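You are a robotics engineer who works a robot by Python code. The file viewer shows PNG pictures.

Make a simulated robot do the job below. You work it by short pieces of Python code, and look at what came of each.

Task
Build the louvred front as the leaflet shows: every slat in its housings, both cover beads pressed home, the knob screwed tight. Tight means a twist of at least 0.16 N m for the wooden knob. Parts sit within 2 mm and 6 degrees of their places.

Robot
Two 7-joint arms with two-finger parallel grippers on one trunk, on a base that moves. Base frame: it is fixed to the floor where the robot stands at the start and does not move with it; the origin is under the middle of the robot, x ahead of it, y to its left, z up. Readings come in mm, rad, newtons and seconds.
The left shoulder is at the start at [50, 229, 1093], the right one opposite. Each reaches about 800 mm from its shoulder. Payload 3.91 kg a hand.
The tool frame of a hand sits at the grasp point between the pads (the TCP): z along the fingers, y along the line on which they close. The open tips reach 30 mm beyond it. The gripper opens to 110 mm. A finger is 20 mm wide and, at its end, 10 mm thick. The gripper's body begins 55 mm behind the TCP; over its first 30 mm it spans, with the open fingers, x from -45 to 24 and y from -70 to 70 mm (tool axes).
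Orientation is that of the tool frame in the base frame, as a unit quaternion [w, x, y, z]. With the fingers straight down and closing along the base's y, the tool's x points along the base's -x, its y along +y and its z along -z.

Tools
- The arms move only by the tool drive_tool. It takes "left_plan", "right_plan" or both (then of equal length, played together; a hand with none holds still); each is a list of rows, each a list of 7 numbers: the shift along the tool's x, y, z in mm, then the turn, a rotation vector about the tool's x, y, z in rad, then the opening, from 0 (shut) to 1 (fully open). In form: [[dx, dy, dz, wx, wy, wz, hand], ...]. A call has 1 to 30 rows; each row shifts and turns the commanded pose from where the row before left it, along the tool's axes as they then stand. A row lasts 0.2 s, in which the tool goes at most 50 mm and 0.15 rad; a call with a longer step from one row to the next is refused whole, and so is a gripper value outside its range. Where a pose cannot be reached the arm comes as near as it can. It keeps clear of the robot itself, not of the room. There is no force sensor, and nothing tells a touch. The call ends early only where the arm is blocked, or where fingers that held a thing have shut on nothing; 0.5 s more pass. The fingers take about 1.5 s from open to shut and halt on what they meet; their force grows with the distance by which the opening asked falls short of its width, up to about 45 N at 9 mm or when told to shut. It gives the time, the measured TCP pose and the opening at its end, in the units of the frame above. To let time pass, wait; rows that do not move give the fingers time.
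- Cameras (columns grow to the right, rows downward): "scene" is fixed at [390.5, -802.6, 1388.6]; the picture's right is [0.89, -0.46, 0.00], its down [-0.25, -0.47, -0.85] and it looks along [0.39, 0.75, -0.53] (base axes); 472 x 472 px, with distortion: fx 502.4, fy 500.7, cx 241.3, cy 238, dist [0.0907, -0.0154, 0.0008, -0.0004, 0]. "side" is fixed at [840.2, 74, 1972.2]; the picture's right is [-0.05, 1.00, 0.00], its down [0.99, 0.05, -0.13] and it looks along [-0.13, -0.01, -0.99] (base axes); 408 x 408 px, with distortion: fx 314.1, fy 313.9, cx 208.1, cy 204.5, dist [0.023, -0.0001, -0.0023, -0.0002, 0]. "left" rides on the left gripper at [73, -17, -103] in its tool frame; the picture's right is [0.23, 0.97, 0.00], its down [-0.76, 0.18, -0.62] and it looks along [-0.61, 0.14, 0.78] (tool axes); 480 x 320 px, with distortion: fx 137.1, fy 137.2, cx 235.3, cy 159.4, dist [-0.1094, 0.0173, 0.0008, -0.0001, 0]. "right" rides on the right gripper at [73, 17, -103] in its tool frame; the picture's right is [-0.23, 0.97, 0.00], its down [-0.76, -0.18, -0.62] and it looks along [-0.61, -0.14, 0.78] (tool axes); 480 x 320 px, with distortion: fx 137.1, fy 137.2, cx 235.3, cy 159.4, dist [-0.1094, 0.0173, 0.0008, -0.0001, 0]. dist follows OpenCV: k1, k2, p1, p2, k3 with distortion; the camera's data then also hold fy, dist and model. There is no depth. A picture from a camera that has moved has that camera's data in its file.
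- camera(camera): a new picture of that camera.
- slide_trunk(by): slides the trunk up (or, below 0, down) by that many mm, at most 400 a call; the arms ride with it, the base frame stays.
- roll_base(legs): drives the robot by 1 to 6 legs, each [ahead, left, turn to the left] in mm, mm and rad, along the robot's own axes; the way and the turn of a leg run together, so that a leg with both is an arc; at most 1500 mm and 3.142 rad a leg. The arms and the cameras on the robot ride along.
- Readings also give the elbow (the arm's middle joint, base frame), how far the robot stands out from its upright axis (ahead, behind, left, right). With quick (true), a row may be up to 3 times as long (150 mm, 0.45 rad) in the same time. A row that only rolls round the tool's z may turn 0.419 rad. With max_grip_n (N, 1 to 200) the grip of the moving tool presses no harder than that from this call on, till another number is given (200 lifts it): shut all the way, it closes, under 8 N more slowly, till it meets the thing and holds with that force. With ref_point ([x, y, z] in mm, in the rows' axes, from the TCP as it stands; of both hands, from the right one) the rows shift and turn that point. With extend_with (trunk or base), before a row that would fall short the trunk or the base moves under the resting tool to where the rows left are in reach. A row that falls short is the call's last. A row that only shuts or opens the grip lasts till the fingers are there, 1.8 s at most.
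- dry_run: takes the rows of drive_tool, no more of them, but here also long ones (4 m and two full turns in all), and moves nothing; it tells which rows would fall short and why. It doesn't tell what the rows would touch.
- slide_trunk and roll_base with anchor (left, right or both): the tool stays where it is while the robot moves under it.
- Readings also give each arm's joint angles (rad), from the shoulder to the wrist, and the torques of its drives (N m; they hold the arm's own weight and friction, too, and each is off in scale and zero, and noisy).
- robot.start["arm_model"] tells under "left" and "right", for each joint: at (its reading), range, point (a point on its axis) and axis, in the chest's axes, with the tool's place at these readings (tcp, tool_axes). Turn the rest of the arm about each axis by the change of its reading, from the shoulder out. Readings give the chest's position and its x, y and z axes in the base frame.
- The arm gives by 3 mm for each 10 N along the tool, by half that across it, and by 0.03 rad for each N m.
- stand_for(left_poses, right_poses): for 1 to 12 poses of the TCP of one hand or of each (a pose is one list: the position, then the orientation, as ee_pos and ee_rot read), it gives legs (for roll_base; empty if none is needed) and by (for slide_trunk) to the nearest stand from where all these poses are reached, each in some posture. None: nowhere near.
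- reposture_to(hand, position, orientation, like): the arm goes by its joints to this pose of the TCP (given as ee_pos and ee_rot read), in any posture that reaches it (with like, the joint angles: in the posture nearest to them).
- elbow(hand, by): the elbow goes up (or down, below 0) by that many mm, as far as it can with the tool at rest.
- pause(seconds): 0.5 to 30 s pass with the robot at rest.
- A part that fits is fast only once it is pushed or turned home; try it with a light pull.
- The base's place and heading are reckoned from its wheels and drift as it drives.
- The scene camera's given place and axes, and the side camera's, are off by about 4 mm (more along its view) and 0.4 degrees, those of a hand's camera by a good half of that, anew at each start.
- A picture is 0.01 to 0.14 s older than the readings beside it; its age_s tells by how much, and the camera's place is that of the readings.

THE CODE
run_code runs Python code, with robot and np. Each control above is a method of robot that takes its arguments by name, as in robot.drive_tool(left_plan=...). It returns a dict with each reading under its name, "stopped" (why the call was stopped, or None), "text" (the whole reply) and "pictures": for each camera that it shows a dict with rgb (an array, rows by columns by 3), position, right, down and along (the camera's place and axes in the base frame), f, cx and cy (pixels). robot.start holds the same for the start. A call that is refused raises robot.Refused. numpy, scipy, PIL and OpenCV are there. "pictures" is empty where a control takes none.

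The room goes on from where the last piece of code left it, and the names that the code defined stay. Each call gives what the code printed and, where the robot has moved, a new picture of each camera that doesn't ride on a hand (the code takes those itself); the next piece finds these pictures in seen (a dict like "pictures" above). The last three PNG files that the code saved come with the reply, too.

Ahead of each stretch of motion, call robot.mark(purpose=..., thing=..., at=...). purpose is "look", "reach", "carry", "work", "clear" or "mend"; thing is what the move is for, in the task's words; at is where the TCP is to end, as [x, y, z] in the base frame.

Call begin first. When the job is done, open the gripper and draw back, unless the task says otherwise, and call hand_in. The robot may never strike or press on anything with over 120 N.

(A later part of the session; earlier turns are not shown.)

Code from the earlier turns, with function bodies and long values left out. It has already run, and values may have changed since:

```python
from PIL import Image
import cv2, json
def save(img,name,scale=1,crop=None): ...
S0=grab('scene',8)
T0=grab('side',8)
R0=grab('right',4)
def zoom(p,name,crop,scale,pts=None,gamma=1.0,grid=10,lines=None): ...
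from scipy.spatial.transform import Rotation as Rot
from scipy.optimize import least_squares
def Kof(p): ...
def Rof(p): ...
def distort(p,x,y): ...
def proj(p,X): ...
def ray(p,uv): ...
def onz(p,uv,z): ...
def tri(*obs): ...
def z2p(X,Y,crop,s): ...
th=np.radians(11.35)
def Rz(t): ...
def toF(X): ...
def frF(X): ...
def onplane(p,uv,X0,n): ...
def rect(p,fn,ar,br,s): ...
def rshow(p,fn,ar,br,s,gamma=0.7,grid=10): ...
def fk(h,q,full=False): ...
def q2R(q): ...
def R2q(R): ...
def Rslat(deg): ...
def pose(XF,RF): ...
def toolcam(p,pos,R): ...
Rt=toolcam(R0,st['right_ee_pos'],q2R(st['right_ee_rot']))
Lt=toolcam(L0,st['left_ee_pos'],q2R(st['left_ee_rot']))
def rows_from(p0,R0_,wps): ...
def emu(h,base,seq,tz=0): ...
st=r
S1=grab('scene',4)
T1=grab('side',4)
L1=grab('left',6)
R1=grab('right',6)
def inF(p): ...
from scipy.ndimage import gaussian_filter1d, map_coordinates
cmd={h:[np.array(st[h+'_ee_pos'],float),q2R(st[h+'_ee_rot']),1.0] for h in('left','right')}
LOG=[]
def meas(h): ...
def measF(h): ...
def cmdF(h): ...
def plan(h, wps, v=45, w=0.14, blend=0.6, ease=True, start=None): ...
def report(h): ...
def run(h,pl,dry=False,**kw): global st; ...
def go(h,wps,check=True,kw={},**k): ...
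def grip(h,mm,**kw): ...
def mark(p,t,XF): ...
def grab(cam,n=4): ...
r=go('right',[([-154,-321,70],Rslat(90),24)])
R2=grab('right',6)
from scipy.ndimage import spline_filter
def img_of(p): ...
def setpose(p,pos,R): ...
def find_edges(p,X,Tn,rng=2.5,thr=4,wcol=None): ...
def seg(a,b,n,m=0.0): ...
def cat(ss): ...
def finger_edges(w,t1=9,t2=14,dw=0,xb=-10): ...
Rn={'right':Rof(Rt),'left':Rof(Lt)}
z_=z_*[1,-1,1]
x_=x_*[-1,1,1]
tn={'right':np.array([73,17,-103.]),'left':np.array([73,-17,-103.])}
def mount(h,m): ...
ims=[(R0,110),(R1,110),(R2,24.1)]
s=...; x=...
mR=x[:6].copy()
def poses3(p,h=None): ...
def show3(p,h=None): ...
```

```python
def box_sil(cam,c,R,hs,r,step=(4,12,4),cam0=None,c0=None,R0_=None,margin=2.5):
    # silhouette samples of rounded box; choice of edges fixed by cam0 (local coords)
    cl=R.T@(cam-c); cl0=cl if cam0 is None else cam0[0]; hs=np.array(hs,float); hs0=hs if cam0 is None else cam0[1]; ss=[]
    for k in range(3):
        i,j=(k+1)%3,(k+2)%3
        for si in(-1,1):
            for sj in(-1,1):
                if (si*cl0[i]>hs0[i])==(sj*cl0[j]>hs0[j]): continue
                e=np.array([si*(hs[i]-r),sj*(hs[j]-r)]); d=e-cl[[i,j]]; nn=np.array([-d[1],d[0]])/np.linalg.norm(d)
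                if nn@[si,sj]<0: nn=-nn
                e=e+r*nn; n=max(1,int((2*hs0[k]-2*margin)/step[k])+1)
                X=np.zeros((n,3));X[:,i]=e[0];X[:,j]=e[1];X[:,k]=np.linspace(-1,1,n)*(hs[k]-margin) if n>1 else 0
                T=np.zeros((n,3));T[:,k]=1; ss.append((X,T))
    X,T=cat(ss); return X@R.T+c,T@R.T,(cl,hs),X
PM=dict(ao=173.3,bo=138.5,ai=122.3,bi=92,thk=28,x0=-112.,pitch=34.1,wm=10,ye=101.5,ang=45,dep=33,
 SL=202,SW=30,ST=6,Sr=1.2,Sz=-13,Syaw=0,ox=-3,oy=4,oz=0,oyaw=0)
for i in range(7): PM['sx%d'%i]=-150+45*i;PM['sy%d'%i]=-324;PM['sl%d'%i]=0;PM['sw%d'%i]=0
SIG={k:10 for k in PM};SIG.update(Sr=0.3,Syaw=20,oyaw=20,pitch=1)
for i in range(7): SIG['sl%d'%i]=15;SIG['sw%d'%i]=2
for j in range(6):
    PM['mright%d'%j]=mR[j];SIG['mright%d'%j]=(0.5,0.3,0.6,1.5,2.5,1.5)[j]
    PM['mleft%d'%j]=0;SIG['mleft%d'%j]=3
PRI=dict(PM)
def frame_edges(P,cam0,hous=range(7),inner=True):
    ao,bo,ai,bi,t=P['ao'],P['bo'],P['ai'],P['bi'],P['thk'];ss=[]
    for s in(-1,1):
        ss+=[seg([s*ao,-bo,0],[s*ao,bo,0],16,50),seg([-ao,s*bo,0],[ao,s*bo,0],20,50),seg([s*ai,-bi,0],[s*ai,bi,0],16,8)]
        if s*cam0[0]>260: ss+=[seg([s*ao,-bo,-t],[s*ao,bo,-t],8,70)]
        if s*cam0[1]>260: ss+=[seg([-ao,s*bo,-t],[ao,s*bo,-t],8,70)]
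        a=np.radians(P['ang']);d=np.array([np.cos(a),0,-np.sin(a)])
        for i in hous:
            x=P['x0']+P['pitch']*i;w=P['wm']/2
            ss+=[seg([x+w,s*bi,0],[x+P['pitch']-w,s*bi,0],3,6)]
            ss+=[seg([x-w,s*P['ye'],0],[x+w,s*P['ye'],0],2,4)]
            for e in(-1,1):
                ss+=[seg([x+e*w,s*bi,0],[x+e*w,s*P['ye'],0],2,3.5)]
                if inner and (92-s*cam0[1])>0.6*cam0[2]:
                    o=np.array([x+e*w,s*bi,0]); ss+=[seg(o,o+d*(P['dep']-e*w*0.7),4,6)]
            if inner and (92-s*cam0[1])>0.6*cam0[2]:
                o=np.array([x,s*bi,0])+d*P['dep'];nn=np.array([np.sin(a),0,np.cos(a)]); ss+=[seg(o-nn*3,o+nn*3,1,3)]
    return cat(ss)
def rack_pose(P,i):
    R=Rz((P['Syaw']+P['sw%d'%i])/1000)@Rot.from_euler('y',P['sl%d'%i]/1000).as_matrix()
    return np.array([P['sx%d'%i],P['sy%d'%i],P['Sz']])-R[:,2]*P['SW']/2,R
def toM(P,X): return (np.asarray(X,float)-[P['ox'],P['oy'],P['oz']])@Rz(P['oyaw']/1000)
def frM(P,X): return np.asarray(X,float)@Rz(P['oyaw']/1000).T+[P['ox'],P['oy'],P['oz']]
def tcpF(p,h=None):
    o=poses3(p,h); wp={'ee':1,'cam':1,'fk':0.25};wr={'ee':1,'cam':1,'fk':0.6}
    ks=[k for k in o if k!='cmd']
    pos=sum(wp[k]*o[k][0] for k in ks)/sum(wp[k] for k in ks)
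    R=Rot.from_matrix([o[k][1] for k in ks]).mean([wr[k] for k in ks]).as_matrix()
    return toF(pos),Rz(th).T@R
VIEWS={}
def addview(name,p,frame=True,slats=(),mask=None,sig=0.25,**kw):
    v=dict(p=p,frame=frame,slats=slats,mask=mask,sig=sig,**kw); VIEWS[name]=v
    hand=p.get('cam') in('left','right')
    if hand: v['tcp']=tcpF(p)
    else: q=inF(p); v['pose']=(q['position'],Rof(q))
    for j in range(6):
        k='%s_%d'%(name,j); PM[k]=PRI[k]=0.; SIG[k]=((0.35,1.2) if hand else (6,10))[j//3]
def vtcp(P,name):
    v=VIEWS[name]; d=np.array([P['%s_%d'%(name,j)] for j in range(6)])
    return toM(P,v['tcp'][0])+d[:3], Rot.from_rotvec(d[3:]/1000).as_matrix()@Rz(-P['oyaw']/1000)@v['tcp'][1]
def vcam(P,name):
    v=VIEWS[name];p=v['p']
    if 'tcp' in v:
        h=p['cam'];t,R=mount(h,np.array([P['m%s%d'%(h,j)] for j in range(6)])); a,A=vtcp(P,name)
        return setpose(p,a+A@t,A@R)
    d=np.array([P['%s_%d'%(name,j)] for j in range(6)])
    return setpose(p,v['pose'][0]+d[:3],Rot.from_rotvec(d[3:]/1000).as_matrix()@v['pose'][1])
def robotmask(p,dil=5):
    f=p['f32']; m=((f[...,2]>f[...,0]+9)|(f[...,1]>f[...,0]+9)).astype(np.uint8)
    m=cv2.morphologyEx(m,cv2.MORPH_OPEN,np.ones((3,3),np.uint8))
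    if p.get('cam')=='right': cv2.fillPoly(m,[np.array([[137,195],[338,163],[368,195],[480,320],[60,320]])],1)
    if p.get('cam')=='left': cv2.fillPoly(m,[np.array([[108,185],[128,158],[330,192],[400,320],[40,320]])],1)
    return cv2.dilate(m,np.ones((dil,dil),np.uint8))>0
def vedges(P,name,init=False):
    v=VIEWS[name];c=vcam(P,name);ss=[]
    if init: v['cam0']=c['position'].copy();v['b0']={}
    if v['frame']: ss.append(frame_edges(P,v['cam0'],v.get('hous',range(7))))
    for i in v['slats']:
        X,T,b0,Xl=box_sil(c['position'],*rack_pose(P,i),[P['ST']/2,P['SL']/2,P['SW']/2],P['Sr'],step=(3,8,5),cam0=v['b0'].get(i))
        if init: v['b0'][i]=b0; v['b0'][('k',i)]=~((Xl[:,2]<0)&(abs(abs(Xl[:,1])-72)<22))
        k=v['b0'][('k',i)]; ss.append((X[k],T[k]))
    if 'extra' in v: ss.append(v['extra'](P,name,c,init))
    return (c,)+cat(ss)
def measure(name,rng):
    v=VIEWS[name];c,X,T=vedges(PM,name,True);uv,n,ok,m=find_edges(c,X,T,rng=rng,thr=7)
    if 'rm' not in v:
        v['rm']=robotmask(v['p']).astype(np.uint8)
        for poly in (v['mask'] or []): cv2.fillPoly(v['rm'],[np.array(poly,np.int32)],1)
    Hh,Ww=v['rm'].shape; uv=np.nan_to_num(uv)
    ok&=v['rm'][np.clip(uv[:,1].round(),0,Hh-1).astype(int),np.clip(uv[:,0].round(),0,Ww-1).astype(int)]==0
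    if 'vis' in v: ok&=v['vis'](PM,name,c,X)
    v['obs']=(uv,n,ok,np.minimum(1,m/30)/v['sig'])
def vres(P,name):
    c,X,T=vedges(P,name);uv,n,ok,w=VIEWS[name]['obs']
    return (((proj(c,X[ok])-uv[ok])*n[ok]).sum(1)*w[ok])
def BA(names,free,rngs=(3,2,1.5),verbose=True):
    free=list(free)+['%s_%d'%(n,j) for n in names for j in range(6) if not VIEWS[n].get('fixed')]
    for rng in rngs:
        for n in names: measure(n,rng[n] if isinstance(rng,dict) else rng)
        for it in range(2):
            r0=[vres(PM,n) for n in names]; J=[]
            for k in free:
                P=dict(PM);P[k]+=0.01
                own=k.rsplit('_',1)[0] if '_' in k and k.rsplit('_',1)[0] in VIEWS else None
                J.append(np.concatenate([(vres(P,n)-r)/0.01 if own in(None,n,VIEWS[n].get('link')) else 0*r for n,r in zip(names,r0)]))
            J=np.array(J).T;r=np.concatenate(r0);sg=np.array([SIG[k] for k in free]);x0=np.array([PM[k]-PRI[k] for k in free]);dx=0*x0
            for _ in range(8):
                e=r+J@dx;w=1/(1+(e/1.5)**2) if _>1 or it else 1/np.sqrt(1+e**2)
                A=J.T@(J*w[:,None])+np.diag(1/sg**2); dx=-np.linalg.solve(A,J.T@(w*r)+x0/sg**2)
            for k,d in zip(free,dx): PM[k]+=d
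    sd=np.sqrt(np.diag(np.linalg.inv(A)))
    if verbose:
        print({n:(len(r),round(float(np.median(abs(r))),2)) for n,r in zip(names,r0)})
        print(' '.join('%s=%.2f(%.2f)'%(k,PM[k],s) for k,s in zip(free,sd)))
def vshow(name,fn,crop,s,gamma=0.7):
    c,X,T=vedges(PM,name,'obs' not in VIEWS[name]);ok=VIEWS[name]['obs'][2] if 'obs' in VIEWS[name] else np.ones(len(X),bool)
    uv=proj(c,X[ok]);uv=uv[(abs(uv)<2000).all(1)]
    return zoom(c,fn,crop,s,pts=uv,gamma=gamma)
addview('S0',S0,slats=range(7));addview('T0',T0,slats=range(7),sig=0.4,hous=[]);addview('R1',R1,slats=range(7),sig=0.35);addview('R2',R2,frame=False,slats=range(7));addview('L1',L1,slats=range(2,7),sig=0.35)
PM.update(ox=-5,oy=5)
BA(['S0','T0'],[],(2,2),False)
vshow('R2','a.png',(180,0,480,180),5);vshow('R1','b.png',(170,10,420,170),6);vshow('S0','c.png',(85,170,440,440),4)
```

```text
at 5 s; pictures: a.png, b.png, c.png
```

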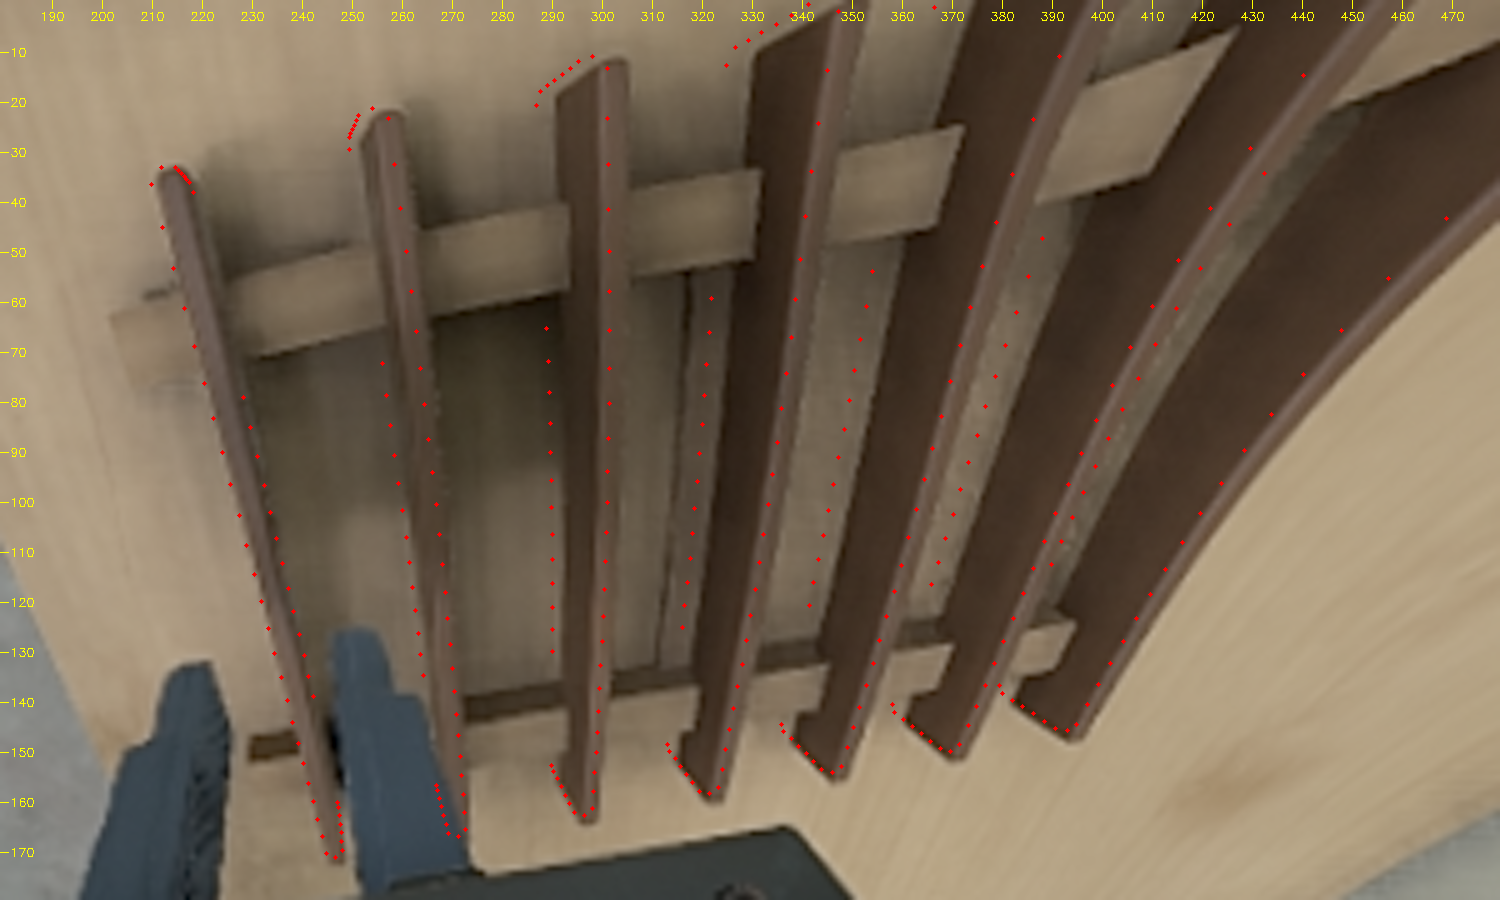

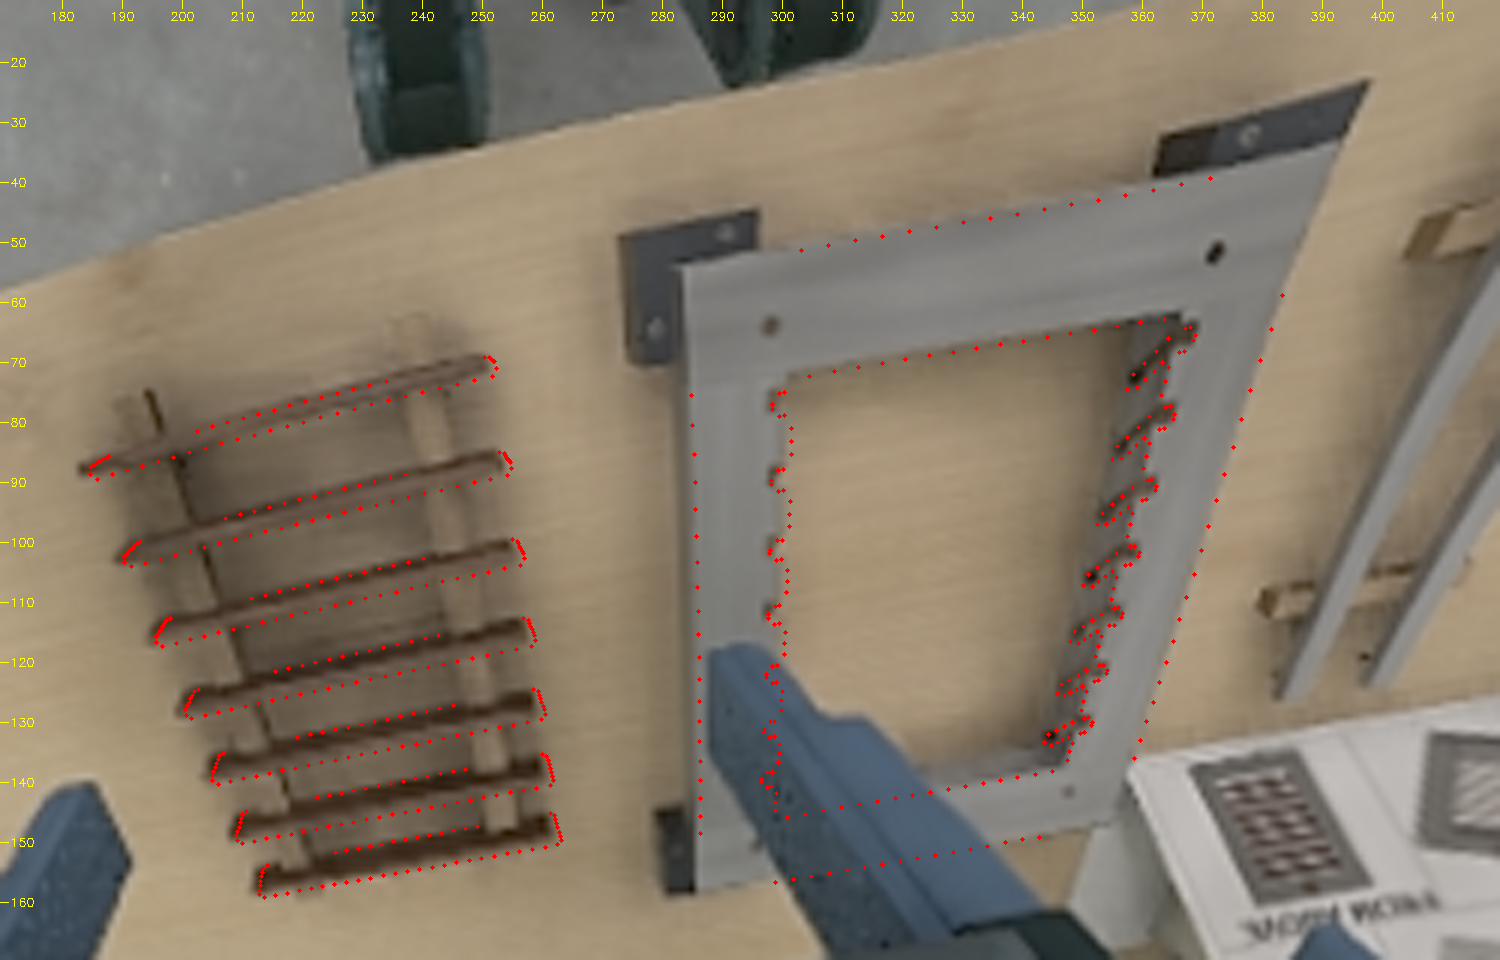

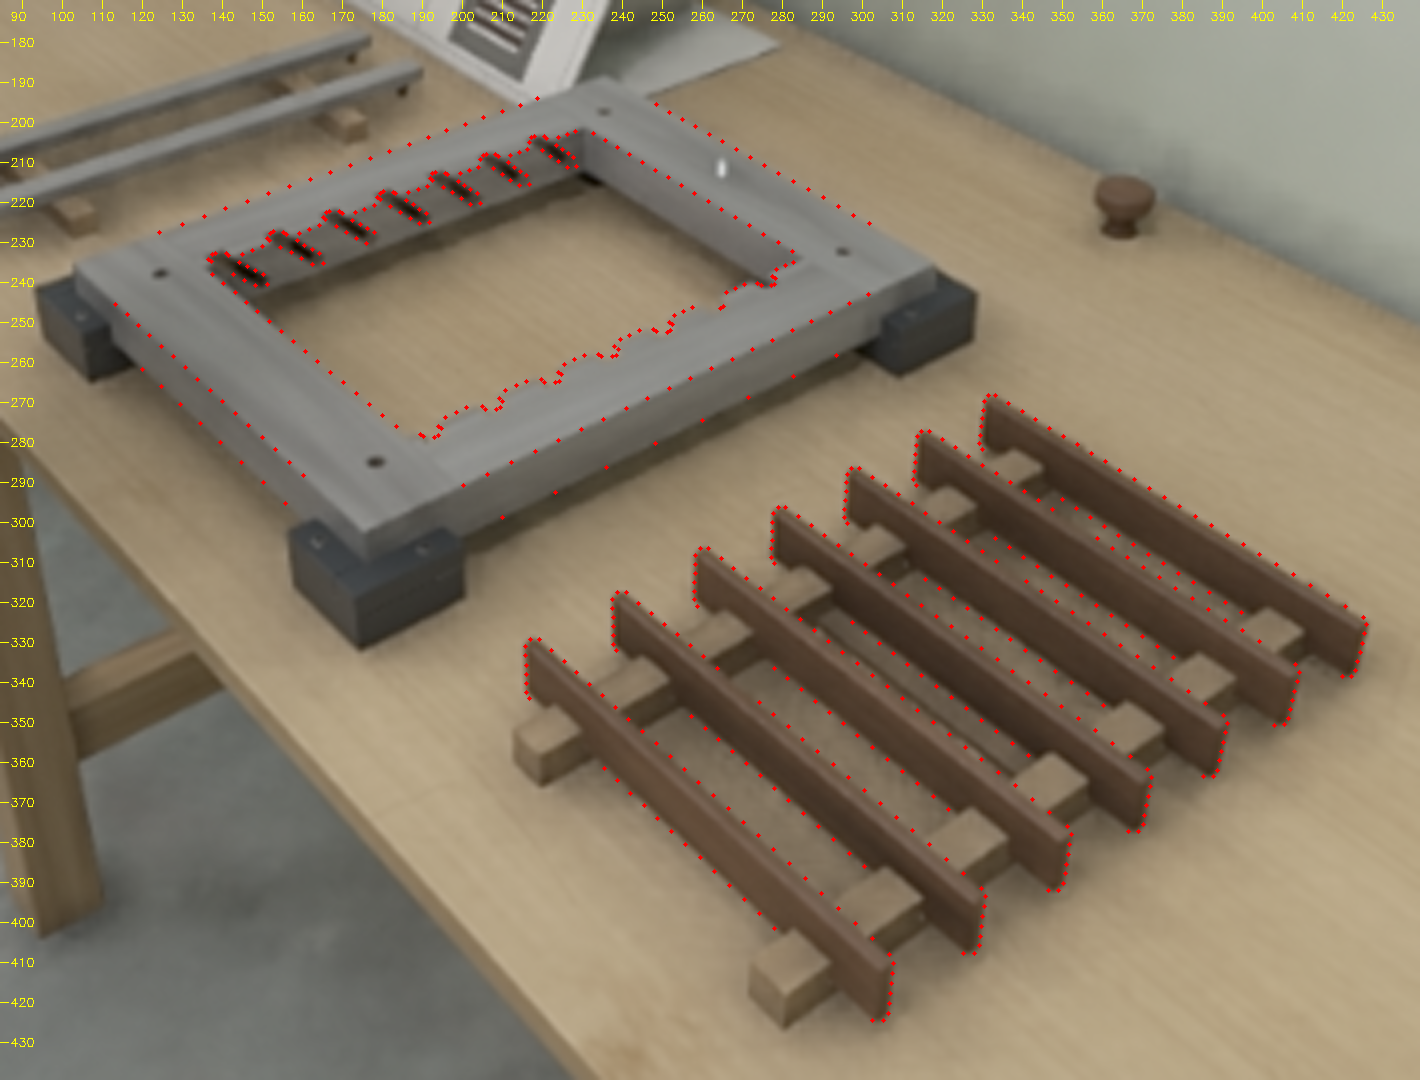

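```python
import time
PM.update(ox=-3.3,oy=4,oz=1.5,oyaw=-4,SW=28)
gF=['ao','bo','ai','bi','thk','x0','pitch','wm','ye','ang','dep'];gS=['SL','SW','ST','Sr','Sz','Syaw'];gO=['ox','oy','oz','oyaw']
gI=[k+str(i) for k in('sx','sy','sl','sw') for i in range(7)];gMR=['mright%d'%j for j in range(6)];gML=['mleft%d'%j for j in range(6)]
t0=time.time()
BA(['R1','R2','L1'],gO+gMR+gML,(3,2),True)
BA(['S0','T0','R1','R2','L1'],gF+gS+gO+gI+gMR+gML,(1.8,1.3,1.0))
print(time.time()-t0)
vshow('R2','a.png',(180,0,480,180),5);vshow('R1','b.png',(170,10,420,170),6);vshow('L1','c.png',(0,0,320,160),5)
```

```text
{'R1': (535, 0.62), 'R2': (287, 0.41), 'L1': (361, 0.33)}
ox=-3.46(0.53) oy=0.86(0.43) oz=4.98(0.66) oyaw=-1.75(1.51) mright0=-1.35(0.35) mright1=0.06(0.25) mright2=0.29(0.59) mright3=4.97(0.81) mright4=-7.33(1.01) mright5=-1.81(1.35) mleft0=0.12(1.01) mleft1=-2.11(0.69) mleft2=-6.25(0.81) mleft3=-4.34(1.46) mleft4=1.30(2.08) mleft5=0.11(1.73) R1_0=0.12(0.32) R1_1=0.19(0.32) R1_2=0.41(0.29) R1_3=-0.54(0.89) R1_4=-0.63(1.02) R1_5=-2.61(0.87) R2_0=-0.12(0.32) R2_1=-0.15(0.32) R2_2=-0.50(0.29) R2_3=-1.06(0.97) R2_4=0.07(0.85) R2_5=2.68(0.86) L1_0=-0.00(0.35) L1_1=-0.03(0.35) L1_2=0.09(0.35) L1_3=0.71(1.12) L1_4=0.29(1.15) L1_5=0.01(1.13)
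{'S0': (658, 0.26), 'T0': (387, 0.72), 'R1': (522, 0.4), 'R2': (289, 0.43), 'L1': (360, 0.25)}
ao=172.38(0.37) bo=137.74(0.29) ai=122.29(0.27) bi=92.25(0.21) thk=27.66(0.27) x0=-111.59(0.27) pitch=33.80(0.07) wm=9.86(0.12) ye=101.28(0.24) ang=44.83(0.31) dep=32.22(0.34) SL=201.05(0.44) SW=27.22(0.23) ST=5.62(0.11) Sr=0.71(0.22) Sz=-12.55(0.27) Syaw=0.27(1.05) ox=-4.25(0.64) oy=0.63(0.71) oz=5.40(0.88) oyaw=-2.22(1.61) sx0=-149.14(0.39) sx1=-103.95(0.33) sx2=-59.20(0.28) sx3=-14.47(0.25) sx4=30.28(0.26) sx5=75.01(0.30) sx6=119.58(0.35) sy0=-323.44(0.66) sy1=-323.58(0.65) sy2=-323.49(0.65) sy3=-323.56(0.65) sy4=-323.63(0.65) sy5=-323.49(0.66) sy6=-323.55(0.66) sl0=8.91(4.57) sl1=22.05(5.17) sl2=21.05(5.46) sl3=13.32(5.28) sl4=13.09(5.82) sl5=11.80(6.62) sl6=-1.13(6.88) sw0=-0.06(1.04) sw1=-0.08(1.07) sw2=-0.88(1.05) sw3=0.35(1.05) sw4=-0.06(1.09) sw5=0.31(1.14) sw6=0.43(1.17) mright0=-1.36(0.37) mright1=0.03(0.26) mright2=0.26(0.59) mright3=4.77(0.86) mright4=-6.96(1.06) mright5=-1.53(1.35) mleft0=0.99(1.07) mleft1=-1.86(0.99) mleft2=-5.50(0.88) mleft3=-2.70(1.59) mleft4=1.62(2.16) mleft5=-0.54(1.75) S0_0=1.69(1.21) S0_1=-2.03(1.47) S0_2=-1.46(1.35) S0_3=1.10(0.69) S0_4=-1.59(0.65) S0_5=2.49(0.68) T0_0=-13.19(4.60) T0_1=8.60(3.99) T0_2=-3.72(2.59) T0_3=-7.53(3.47) T0_4=-10.26(4.04) T0_5=-2.34(0.96) R1_0=0.15(0.32) R1_1=0.16(0.32) R1_2=0.11(0.33) R1_3=-0.01(0.95) R1_4=-0.16(1.04) R1_5=-2.12(0.89) R2_0=-0.13(0.32) R2_1=-0.13(0.32) R2_2=-0.19(0.33) R2_3=-1.44(1.01) R2_4=0.42(0.92) R2_5=2.05(0.90) L1_0=-0.01(0.35) L1_1=-0.03(0.35) L1_2=0.07(0.35) L1_3=0.45(1.13) L1_4=0.31(1.16) L1_5=0.10(1.13)
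6.510493755340576
at 5 s; pictures: a.png, b.png, c.png
```

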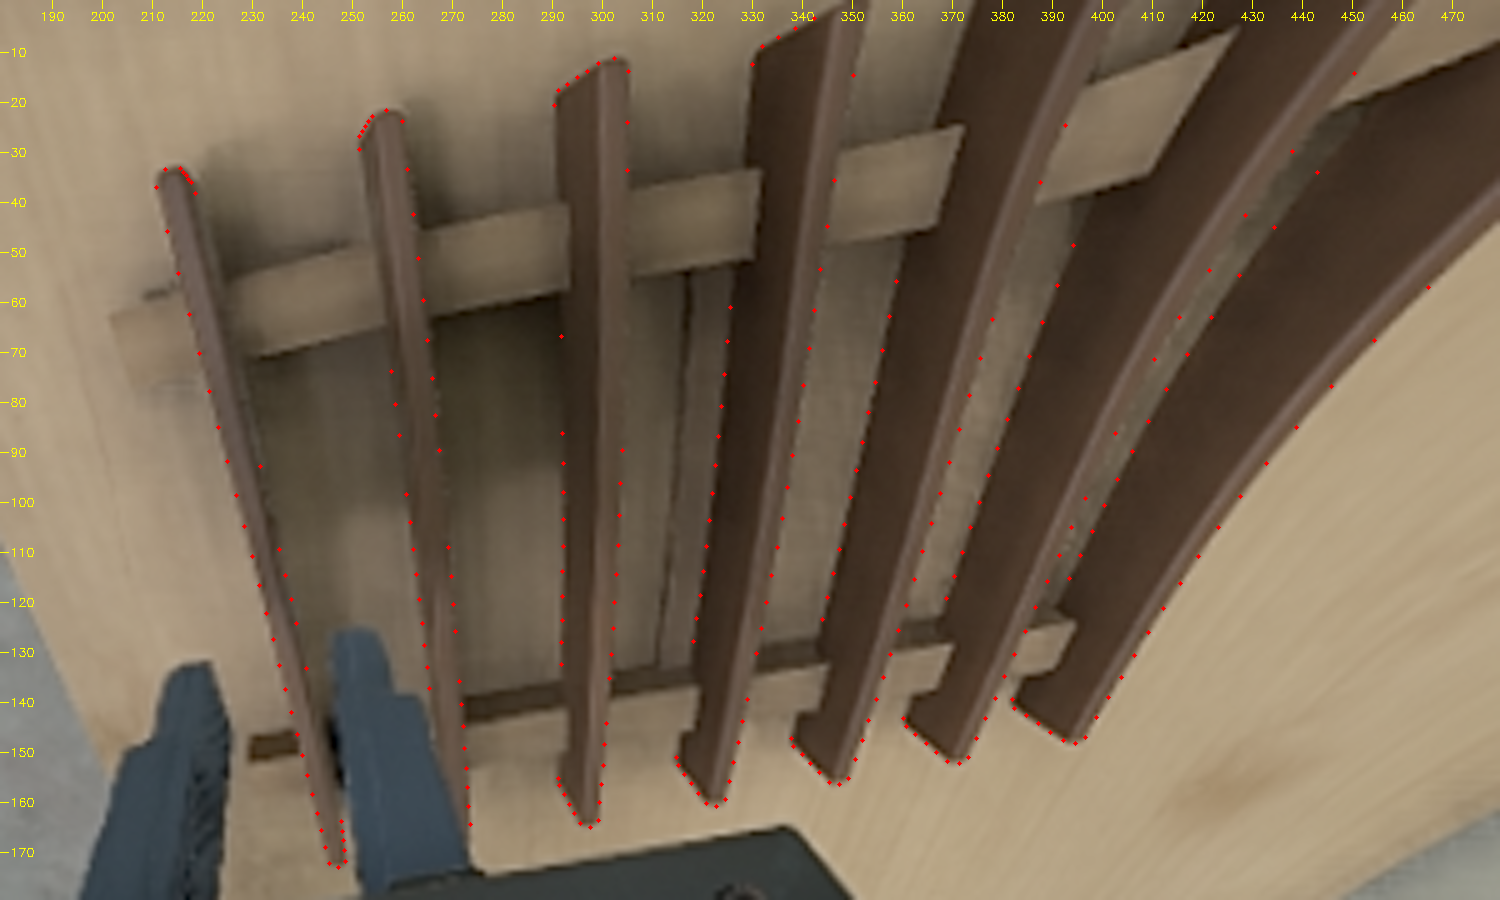

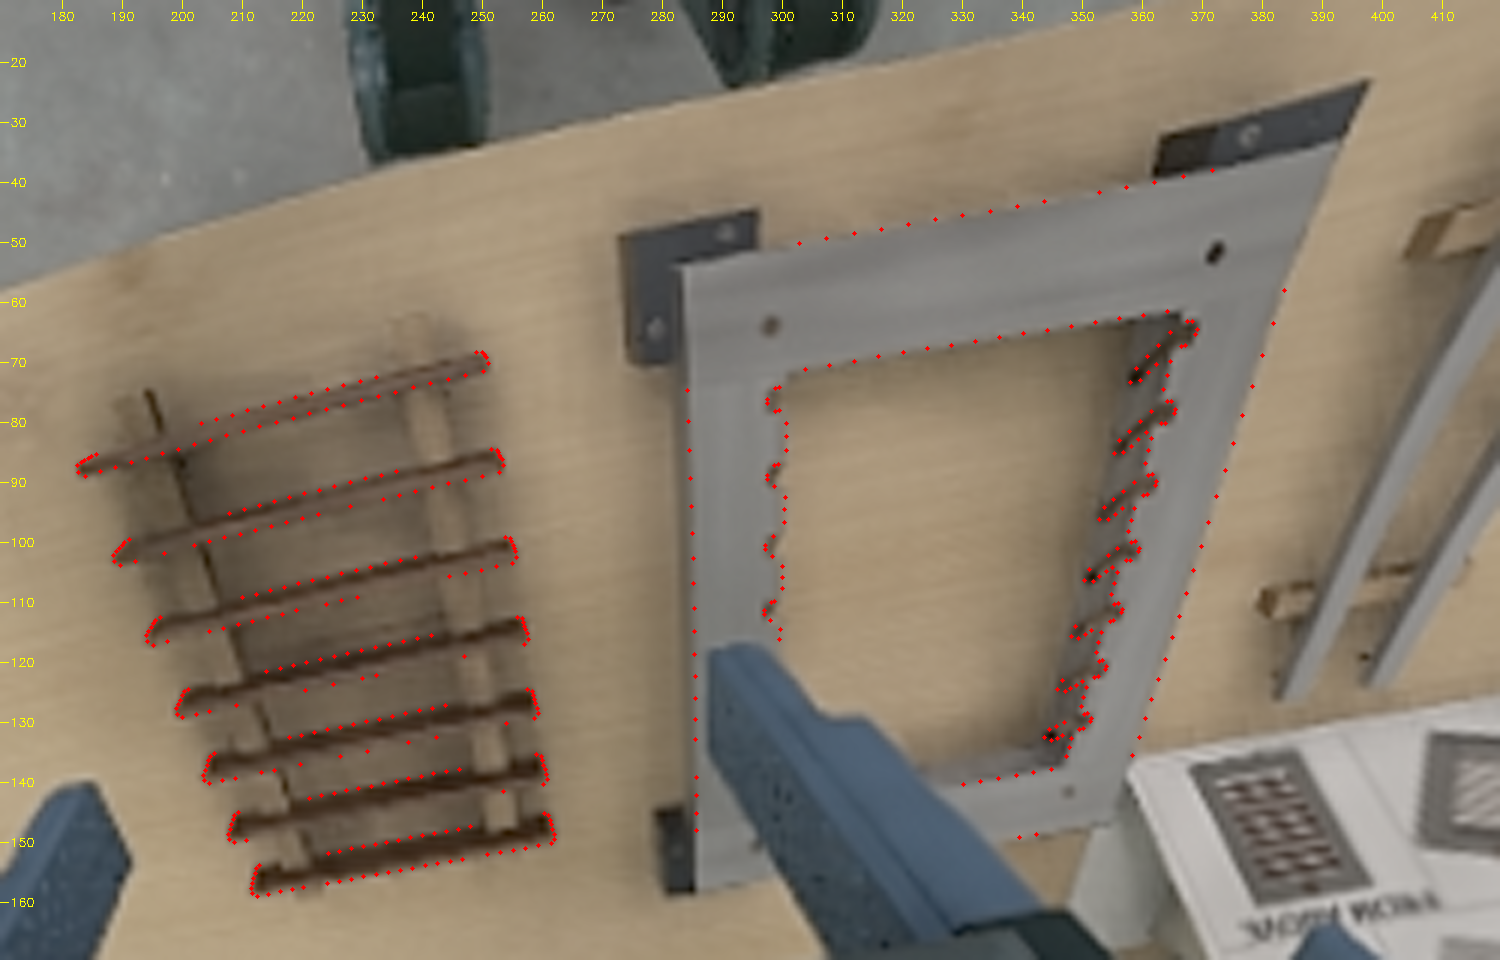

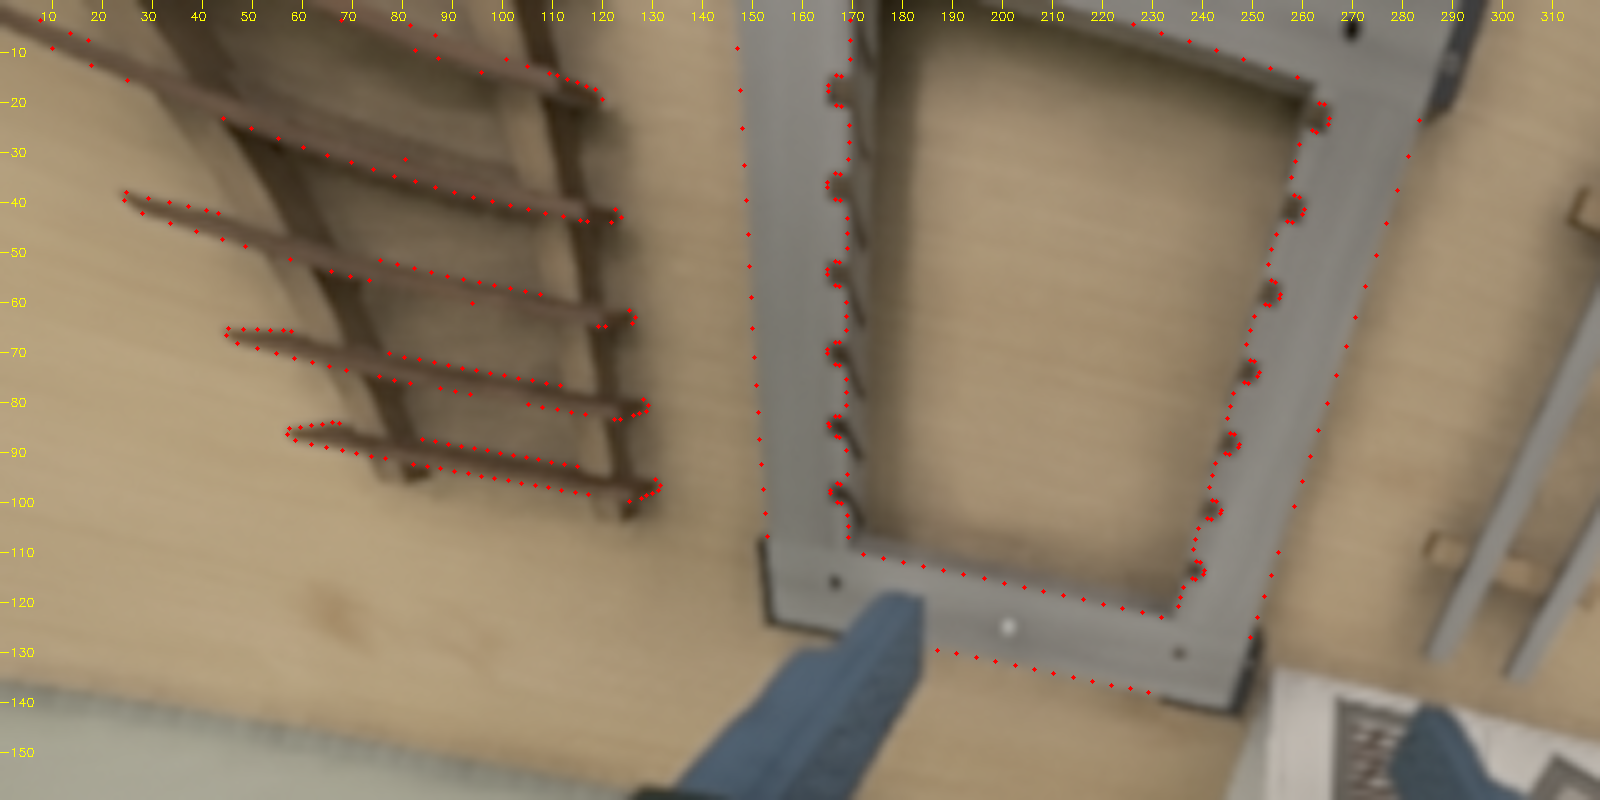

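```python
def Mw(X,R,g,*a): return (frM(PM,X),Rz(PM['oyaw']/1000)@R,g)+a
X=[PM['sx0'],PM['sy0'],PM['Sz']-4+30]
mark('reach','slat 1',frM(PM,X))
r=go('right',[Mw(X,Rslat(90),20)],v=25)
R3=grab('right',6);show3(R3)
addview('R3',R3,frame=False,slats=range(7))
BA(['R3'],[],(3,2))
BA(['S0','R1','R2','R3','L1'],gF+gS+gO+gI+gMR+gML,(1.8,1.3,1.0))
print(vtcp(PM,'R3'))
vshow('R3','a.png',(180,0,480,200),5)
```

```text
right t 6.7 F [-151.87 -321.56   16.37] err [ 2.25  0.92 -2.48] rot mrad [3.1  2.53 2.34] w 21.4 stop None
   q [1.841, 1.189, -2.019, 2.299, -1.623, 1.354, -0.469] tq [7.46, -2.15, 4.62, 0.94, 0.08, 0.05, -0.07] chest z 1090.2
{"right joints allow a turn about the tool's z of": [3.316, -2.443]}
ee [-151.87 -321.56   16.37] [3.1  2.53 2.34]
cam [-151.93 -321.59   17.51] [4.51 4.   1.5 ]
fk [-152.05 -321.     17.59] [ 5.3   1.98 -0.4 ]
cmd [-154.11 -322.47   18.85] [ 0.  0. -0.]
{'R3': (218, 0.46)}
R3_0=0.06(0.04) R3_1=-0.12(0.12) R3_2=0.68(0.12) R3_3=1.42(0.66) R3_4=0.20(0.59) R3_5=-1.77(0.40)
{'S0': (656, 0.26), 'R1': (522, 0.43), 'R2': (293, 0.39), 'R3': (210, 0.31), 'L1': (357, 0.25)}
ao=172.73(0.35) bo=137.89(0.27) ai=122.53(0.25) bi=92.42(0.19) thk=27.76(0.27) x0=-111.87(0.26) pitch=33.87(0.07) wm=9.88(0.12) ye=101.48(0.22) ang=44.85(0.31) dep=32.31(0.34) SL=201.52(0.40) SW=27.64(0.20) ST=6.45(0.11) Sr=1.38(0.21) Sz=-12.09(0.28) Syaw=0.71(1.06) ox=-3.81(0.60) oy=1.13(0.66) oz=4.11(0.78) oyaw=-1.72(1.57) sx0=-149.68(0.38) sx1=-104.64(0.33) sx2=-59.83(0.28) sx3=-14.94(0.26) sx4=29.96(0.27) sx5=74.90(0.31) sx6=119.56(0.35) sy0=-324.22(0.61) sy1=-324.39(0.60) sy2=-324.26(0.59) sy3=-324.29(0.59) sy4=-324.42(0.60) sy5=-324.25(0.60) sy6=-324.32(0.60) sl0=-2.33(3.97) sl1=4.84(4.37) sl2=1.73(4.63) sl3=-3.10(4.62) sl4=-2.39(5.23) sl5=-1.79(6.20) sl6=-11.75(6.61) sw0=-0.80(1.01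) sw1=-0.45(1.01) sw2=-0.45(0.99) sw3=0.62(1.00) sw4=0.33(1.03) sw5=0.21(1.11) sw6=0.54(1.16) mright0=-1.55(0.34) mright1=0.10(0.25) mright2=0.24(0.59) mright3=5.45(0.76) mright4=-6.53(0.91) mright5=-1.62(1.35) mleft0=0.52(1.05) mleft1=-0.77(0.97) mleft2=-4.92(0.88) mleft3=-1.57(1.60) mleft4=2.02(2.17) mleft5=-0.61(1.73) S0_0=0.38(1.17) S0_1=-3.14(1.33) S0_2=0.24(1.29) S0_3=0.42(0.73) S0_4=-1.61(0.63) S0_5=2.29(0.71) R1_0=0.14(0.32) R1_1=0.25(0.32) R1_2=0.04(0.33) R1_3=-0.06(0.93) R1_4=-0.15(1.01) R1_5=-2.04(0.80) R2_0=-0.12(0.24) R2_1=-0.30(0.25) R2_2=-0.44(0.25) R2_3=-1.66(0.91) R2_4=0.52(0.83) R2_5=3.32(0.76) R3_0=-0.01(0.24) R3_1=0.06(0.25) R3_2=0.32(0.28) R3_3=0.43(0.89) R3_4=0.39(0.82) R3_5=-1.38(0.76) L1_0=-0.01(0.35) L1_1=-0.01(0.35) L1_2=0.07(0.35) L1_3=0.25(1.13) L1_4=0.37(1.16) L1_5=0.10(1.13)
(array([-147.56, -322.83,   13.23]), array([[ 0.,  1., -0.],
       [ 1., -0.,  0.],
       [ 0., -0., -1.]]))
at 7 s; pictures: scene, side, a.png
```

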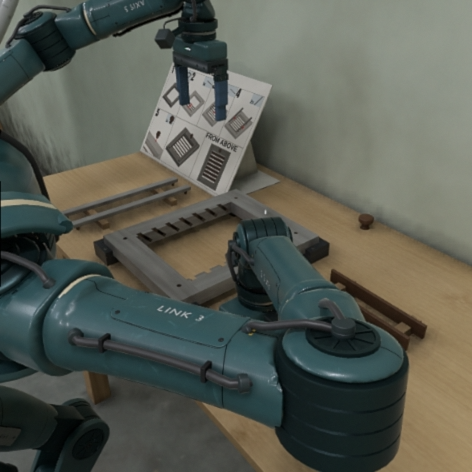

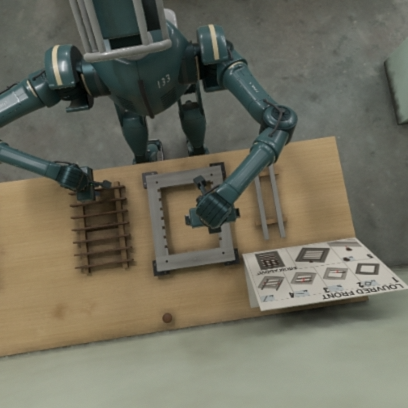

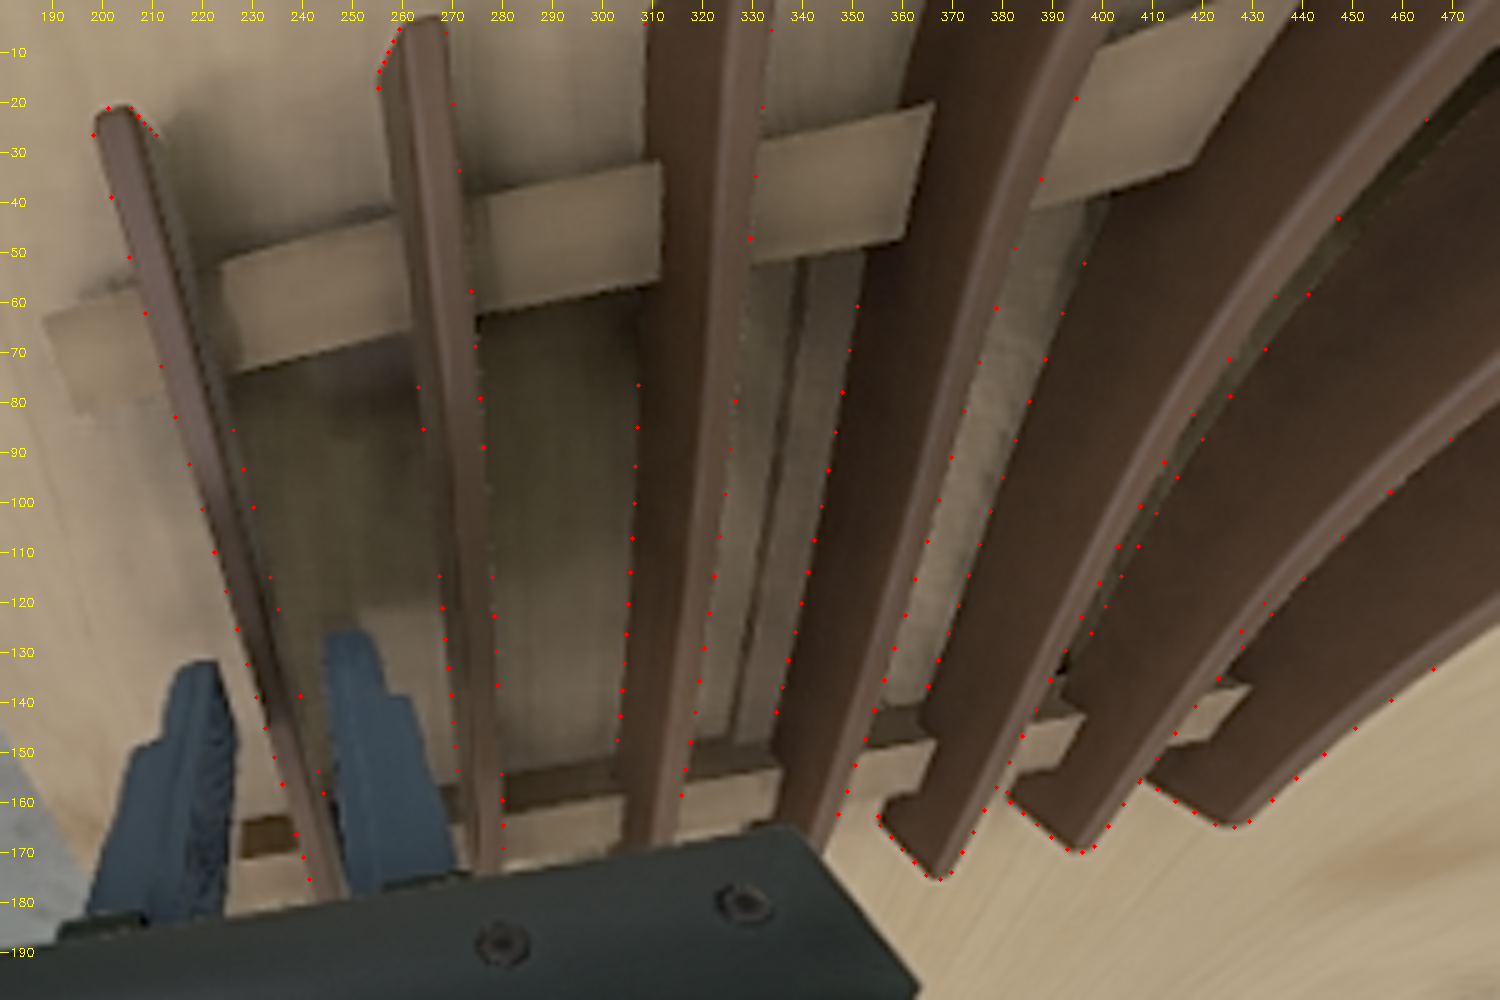

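```python
OFF={h:(np.zeros(3),np.eye(3)) for h in cmd}   # true(M) = cmd(M) + off
def cmdM(h,c=None):
    c=c or cmd[h]; return toM(PM,toF(c[0])),Rz(-PM['oyaw']/1000)@Rz(th).T@c[1]
def rv(R): return 1000*Rot.from_matrix(R).as_rotvec()
def sync(name):
    p=VIEWS[name]['p'];h=p['cam'];a,A=vtcp(PM,name);c,Cc=cmdM(h,p['cmd'][h]);OFF[h]=(a-c,A@Cc.T)
    print('tcp',a,'off',a-c,rv(A@Cc.T))
def W(h,X,R,g,*a): return Mw(np.array(X,float)-OFF[h][0],OFF[h][1].T@R,g,*a)
for n,v in VIEWS.items():
    if 'tcp' in v:
        for j in range(6): SIG['%s_%d'%(n,j)]=(0.5,2.2)[j//3]
_addview=addview
def addview(name,p,**k):
    _addview(name,p,**k)
    if 'tcp' in VIEWS[name]:
        for j in range(6): SIG['%s_%d'%(name,j)]=(0.5,2.2)[j//3]
BA(['S0','R1','R2','R3','L1'],gF+gS+gO+gI+gMR+gML,(1.2,1.0))
sync('R3')
X=np.array([PM['sx0'],PM['sy0'],PM['Sz']-5.5+30])
pl=plan('right',[W('right',X,Rslat(90),20)],v=25,ease=False)
pl.append((pl[-1][0],pl[-1][1],0.0))
r=run('right',pl,max_grip_n=35)
R4=grab('right',6)
mark('carry','slat 1',frM(PM,X+[0,0,45]))
r=go('right',[W('right',X+[0,0,14],Rslat(90),0,12),W('right',X+[0,0,45],Rslat(90),0,25)])
R5=grab('right',6)
a=zoom(R4,None,(180,0,300,190),6,gamma=0.6);b=zoom(R5,None,(180,0,300,190),6,gamma=0.6)
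Image.fromarray(np.hstack([a,b])).save('a.png')
```

```text
{'S0': (656, 0.26), 'R1': (521, 0.42), 'R2': (293, 0.41), 'R3': (209, 0.31), 'L1': (357, 0.24)}
ao=172.70(0.41) bo=137.86(0.33) ai=122.51(0.30) bi=92.40(0.23) thk=27.77(0.27) x0=-111.85(0.29) pitch=33.87(0.08) wm=9.88(0.12) ye=101.46(0.26) ang=44.87(0.32) dep=32.31(0.34) SL=201.46(0.48) SW=27.63(0.20) ST=6.45(0.11) Sr=1.38(0.21) Sz=-12.03(0.28) Syaw=0.99(1.07) ox=-3.81(0.73) oy=1.18(0.79) oz=3.97(0.86) oyaw=-1.88(1.80) sx0=-149.68(0.43) sx1=-104.65(0.35) sx2=-59.84(0.30) sx3=-14.96(0.27) sx4=29.94(0.28) sx5=74.87(0.32) sx6=119.52(0.39) sy0=-324.23(0.73) sy1=-324.39(0.73) sy2=-324.25(0.72) sy3=-324.27(0.72) sy4=-324.41(0.73) sy5=-324.23(0.73) sy6=-324.29(0.73) sl0=-2.33(3.97) sl1=4.90(4.37) sl2=1.75(4.62) sl3=-2.94(4.62) sl4=-2.27(5.24) sl5=-1.85(6.21) sl6=-11.70(6.61) sw0=-0.77(1.02) sw1=-0.47(1.01) sw2=-0.46(0.99) sw3=0.61(1.00) sw4=0.32(1.03) sw5=0.23(1.11) sw6=0.55(1.16) mright0=-1.51(0.38) mright1=0.08(0.27) mright2=0.22(0.59) mright3=5.11(1.01) mright4=-5.61(1.23) mright5=-1.67(1.38) mleft0=0.44(1.17) mleft1=-0.61(1.12) mleft2=-4.63(0.99) mleft3=-1.07(1.98) mleft4=1.69(2.31) mleft5=-0.34(2.12) S0_0=0.46(1.33) S0_1=-3.02(1.64) S0_2=0.23(1.45) S0_3=0.34(0.76) S0_4=-1.62(0.64) S0_5=2.32(0.72) R1_0=0.28(0.44) R1_1=0.47(0.43) R1_2=0.03(0.46) R1_3=-0.73(1.33) R1_4=-0.85(1.56) R1_5=-2.47(1.29) R2_0=-0.19(0.33) R2_1=-0.42(0.34) R2_2=-0.50(0.34) R2_3=-2.76(1.37) R2_4=0.83(1.18) R2_5=3.66(1.25) R3_0=-0.08(0.33) R3_1=-0.03(0.34) R3_2=0.33(0.38) R3_3=-0.37(1.33) R3_4=0.91(1.17) R3_5=-1.37(1.25) L1_0=-0.01(0.49) L1_1=-0.02(0.49) L1_2=0.13(0.49) L1_3=0.56(1.84) L1_4=1.07(1.96) L1_5=0.20(1.87)
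tcp [-147.58 -322.99   13.38] off [ 2.11  0.95 -1.5 ] [3.78 3.89 0.01]
right t 7.6 F [-155.07 -323.26   17.27] err [ 1.15  0.46 -0.66] rot mrad [2.23 2.62 3.55] w 5.8 stop None
   q [1.841, 1.196, -2.021, 2.313, -1.635, 1.358, -0.463] tq [7.01, -1.81, 4.42, 1.01, -0.04, 0.06, -0.02] chest z 1090.2
{"right joints allow a turn about the tool's z of": [3.316, -2.443]}
right t 8.9 F [-154.79 -323.42   60.87] err [ 1.43  0.3  -2.06] rot mrad [ 1.95 -0.2   3.56] w 5.7 stop None
   q [1.927, 1.216, -1.936, 2.321, -1.508, 1.464, -0.485] tq [6.88, -3.01, 4.74, -0.25, 0.09, -0.01, -0.08] chest z 1090.2
{"right joints allow a turn about the tool's z of": [3.491, -2.443]}
at 9 s; pictures: scene, side, a.png
```

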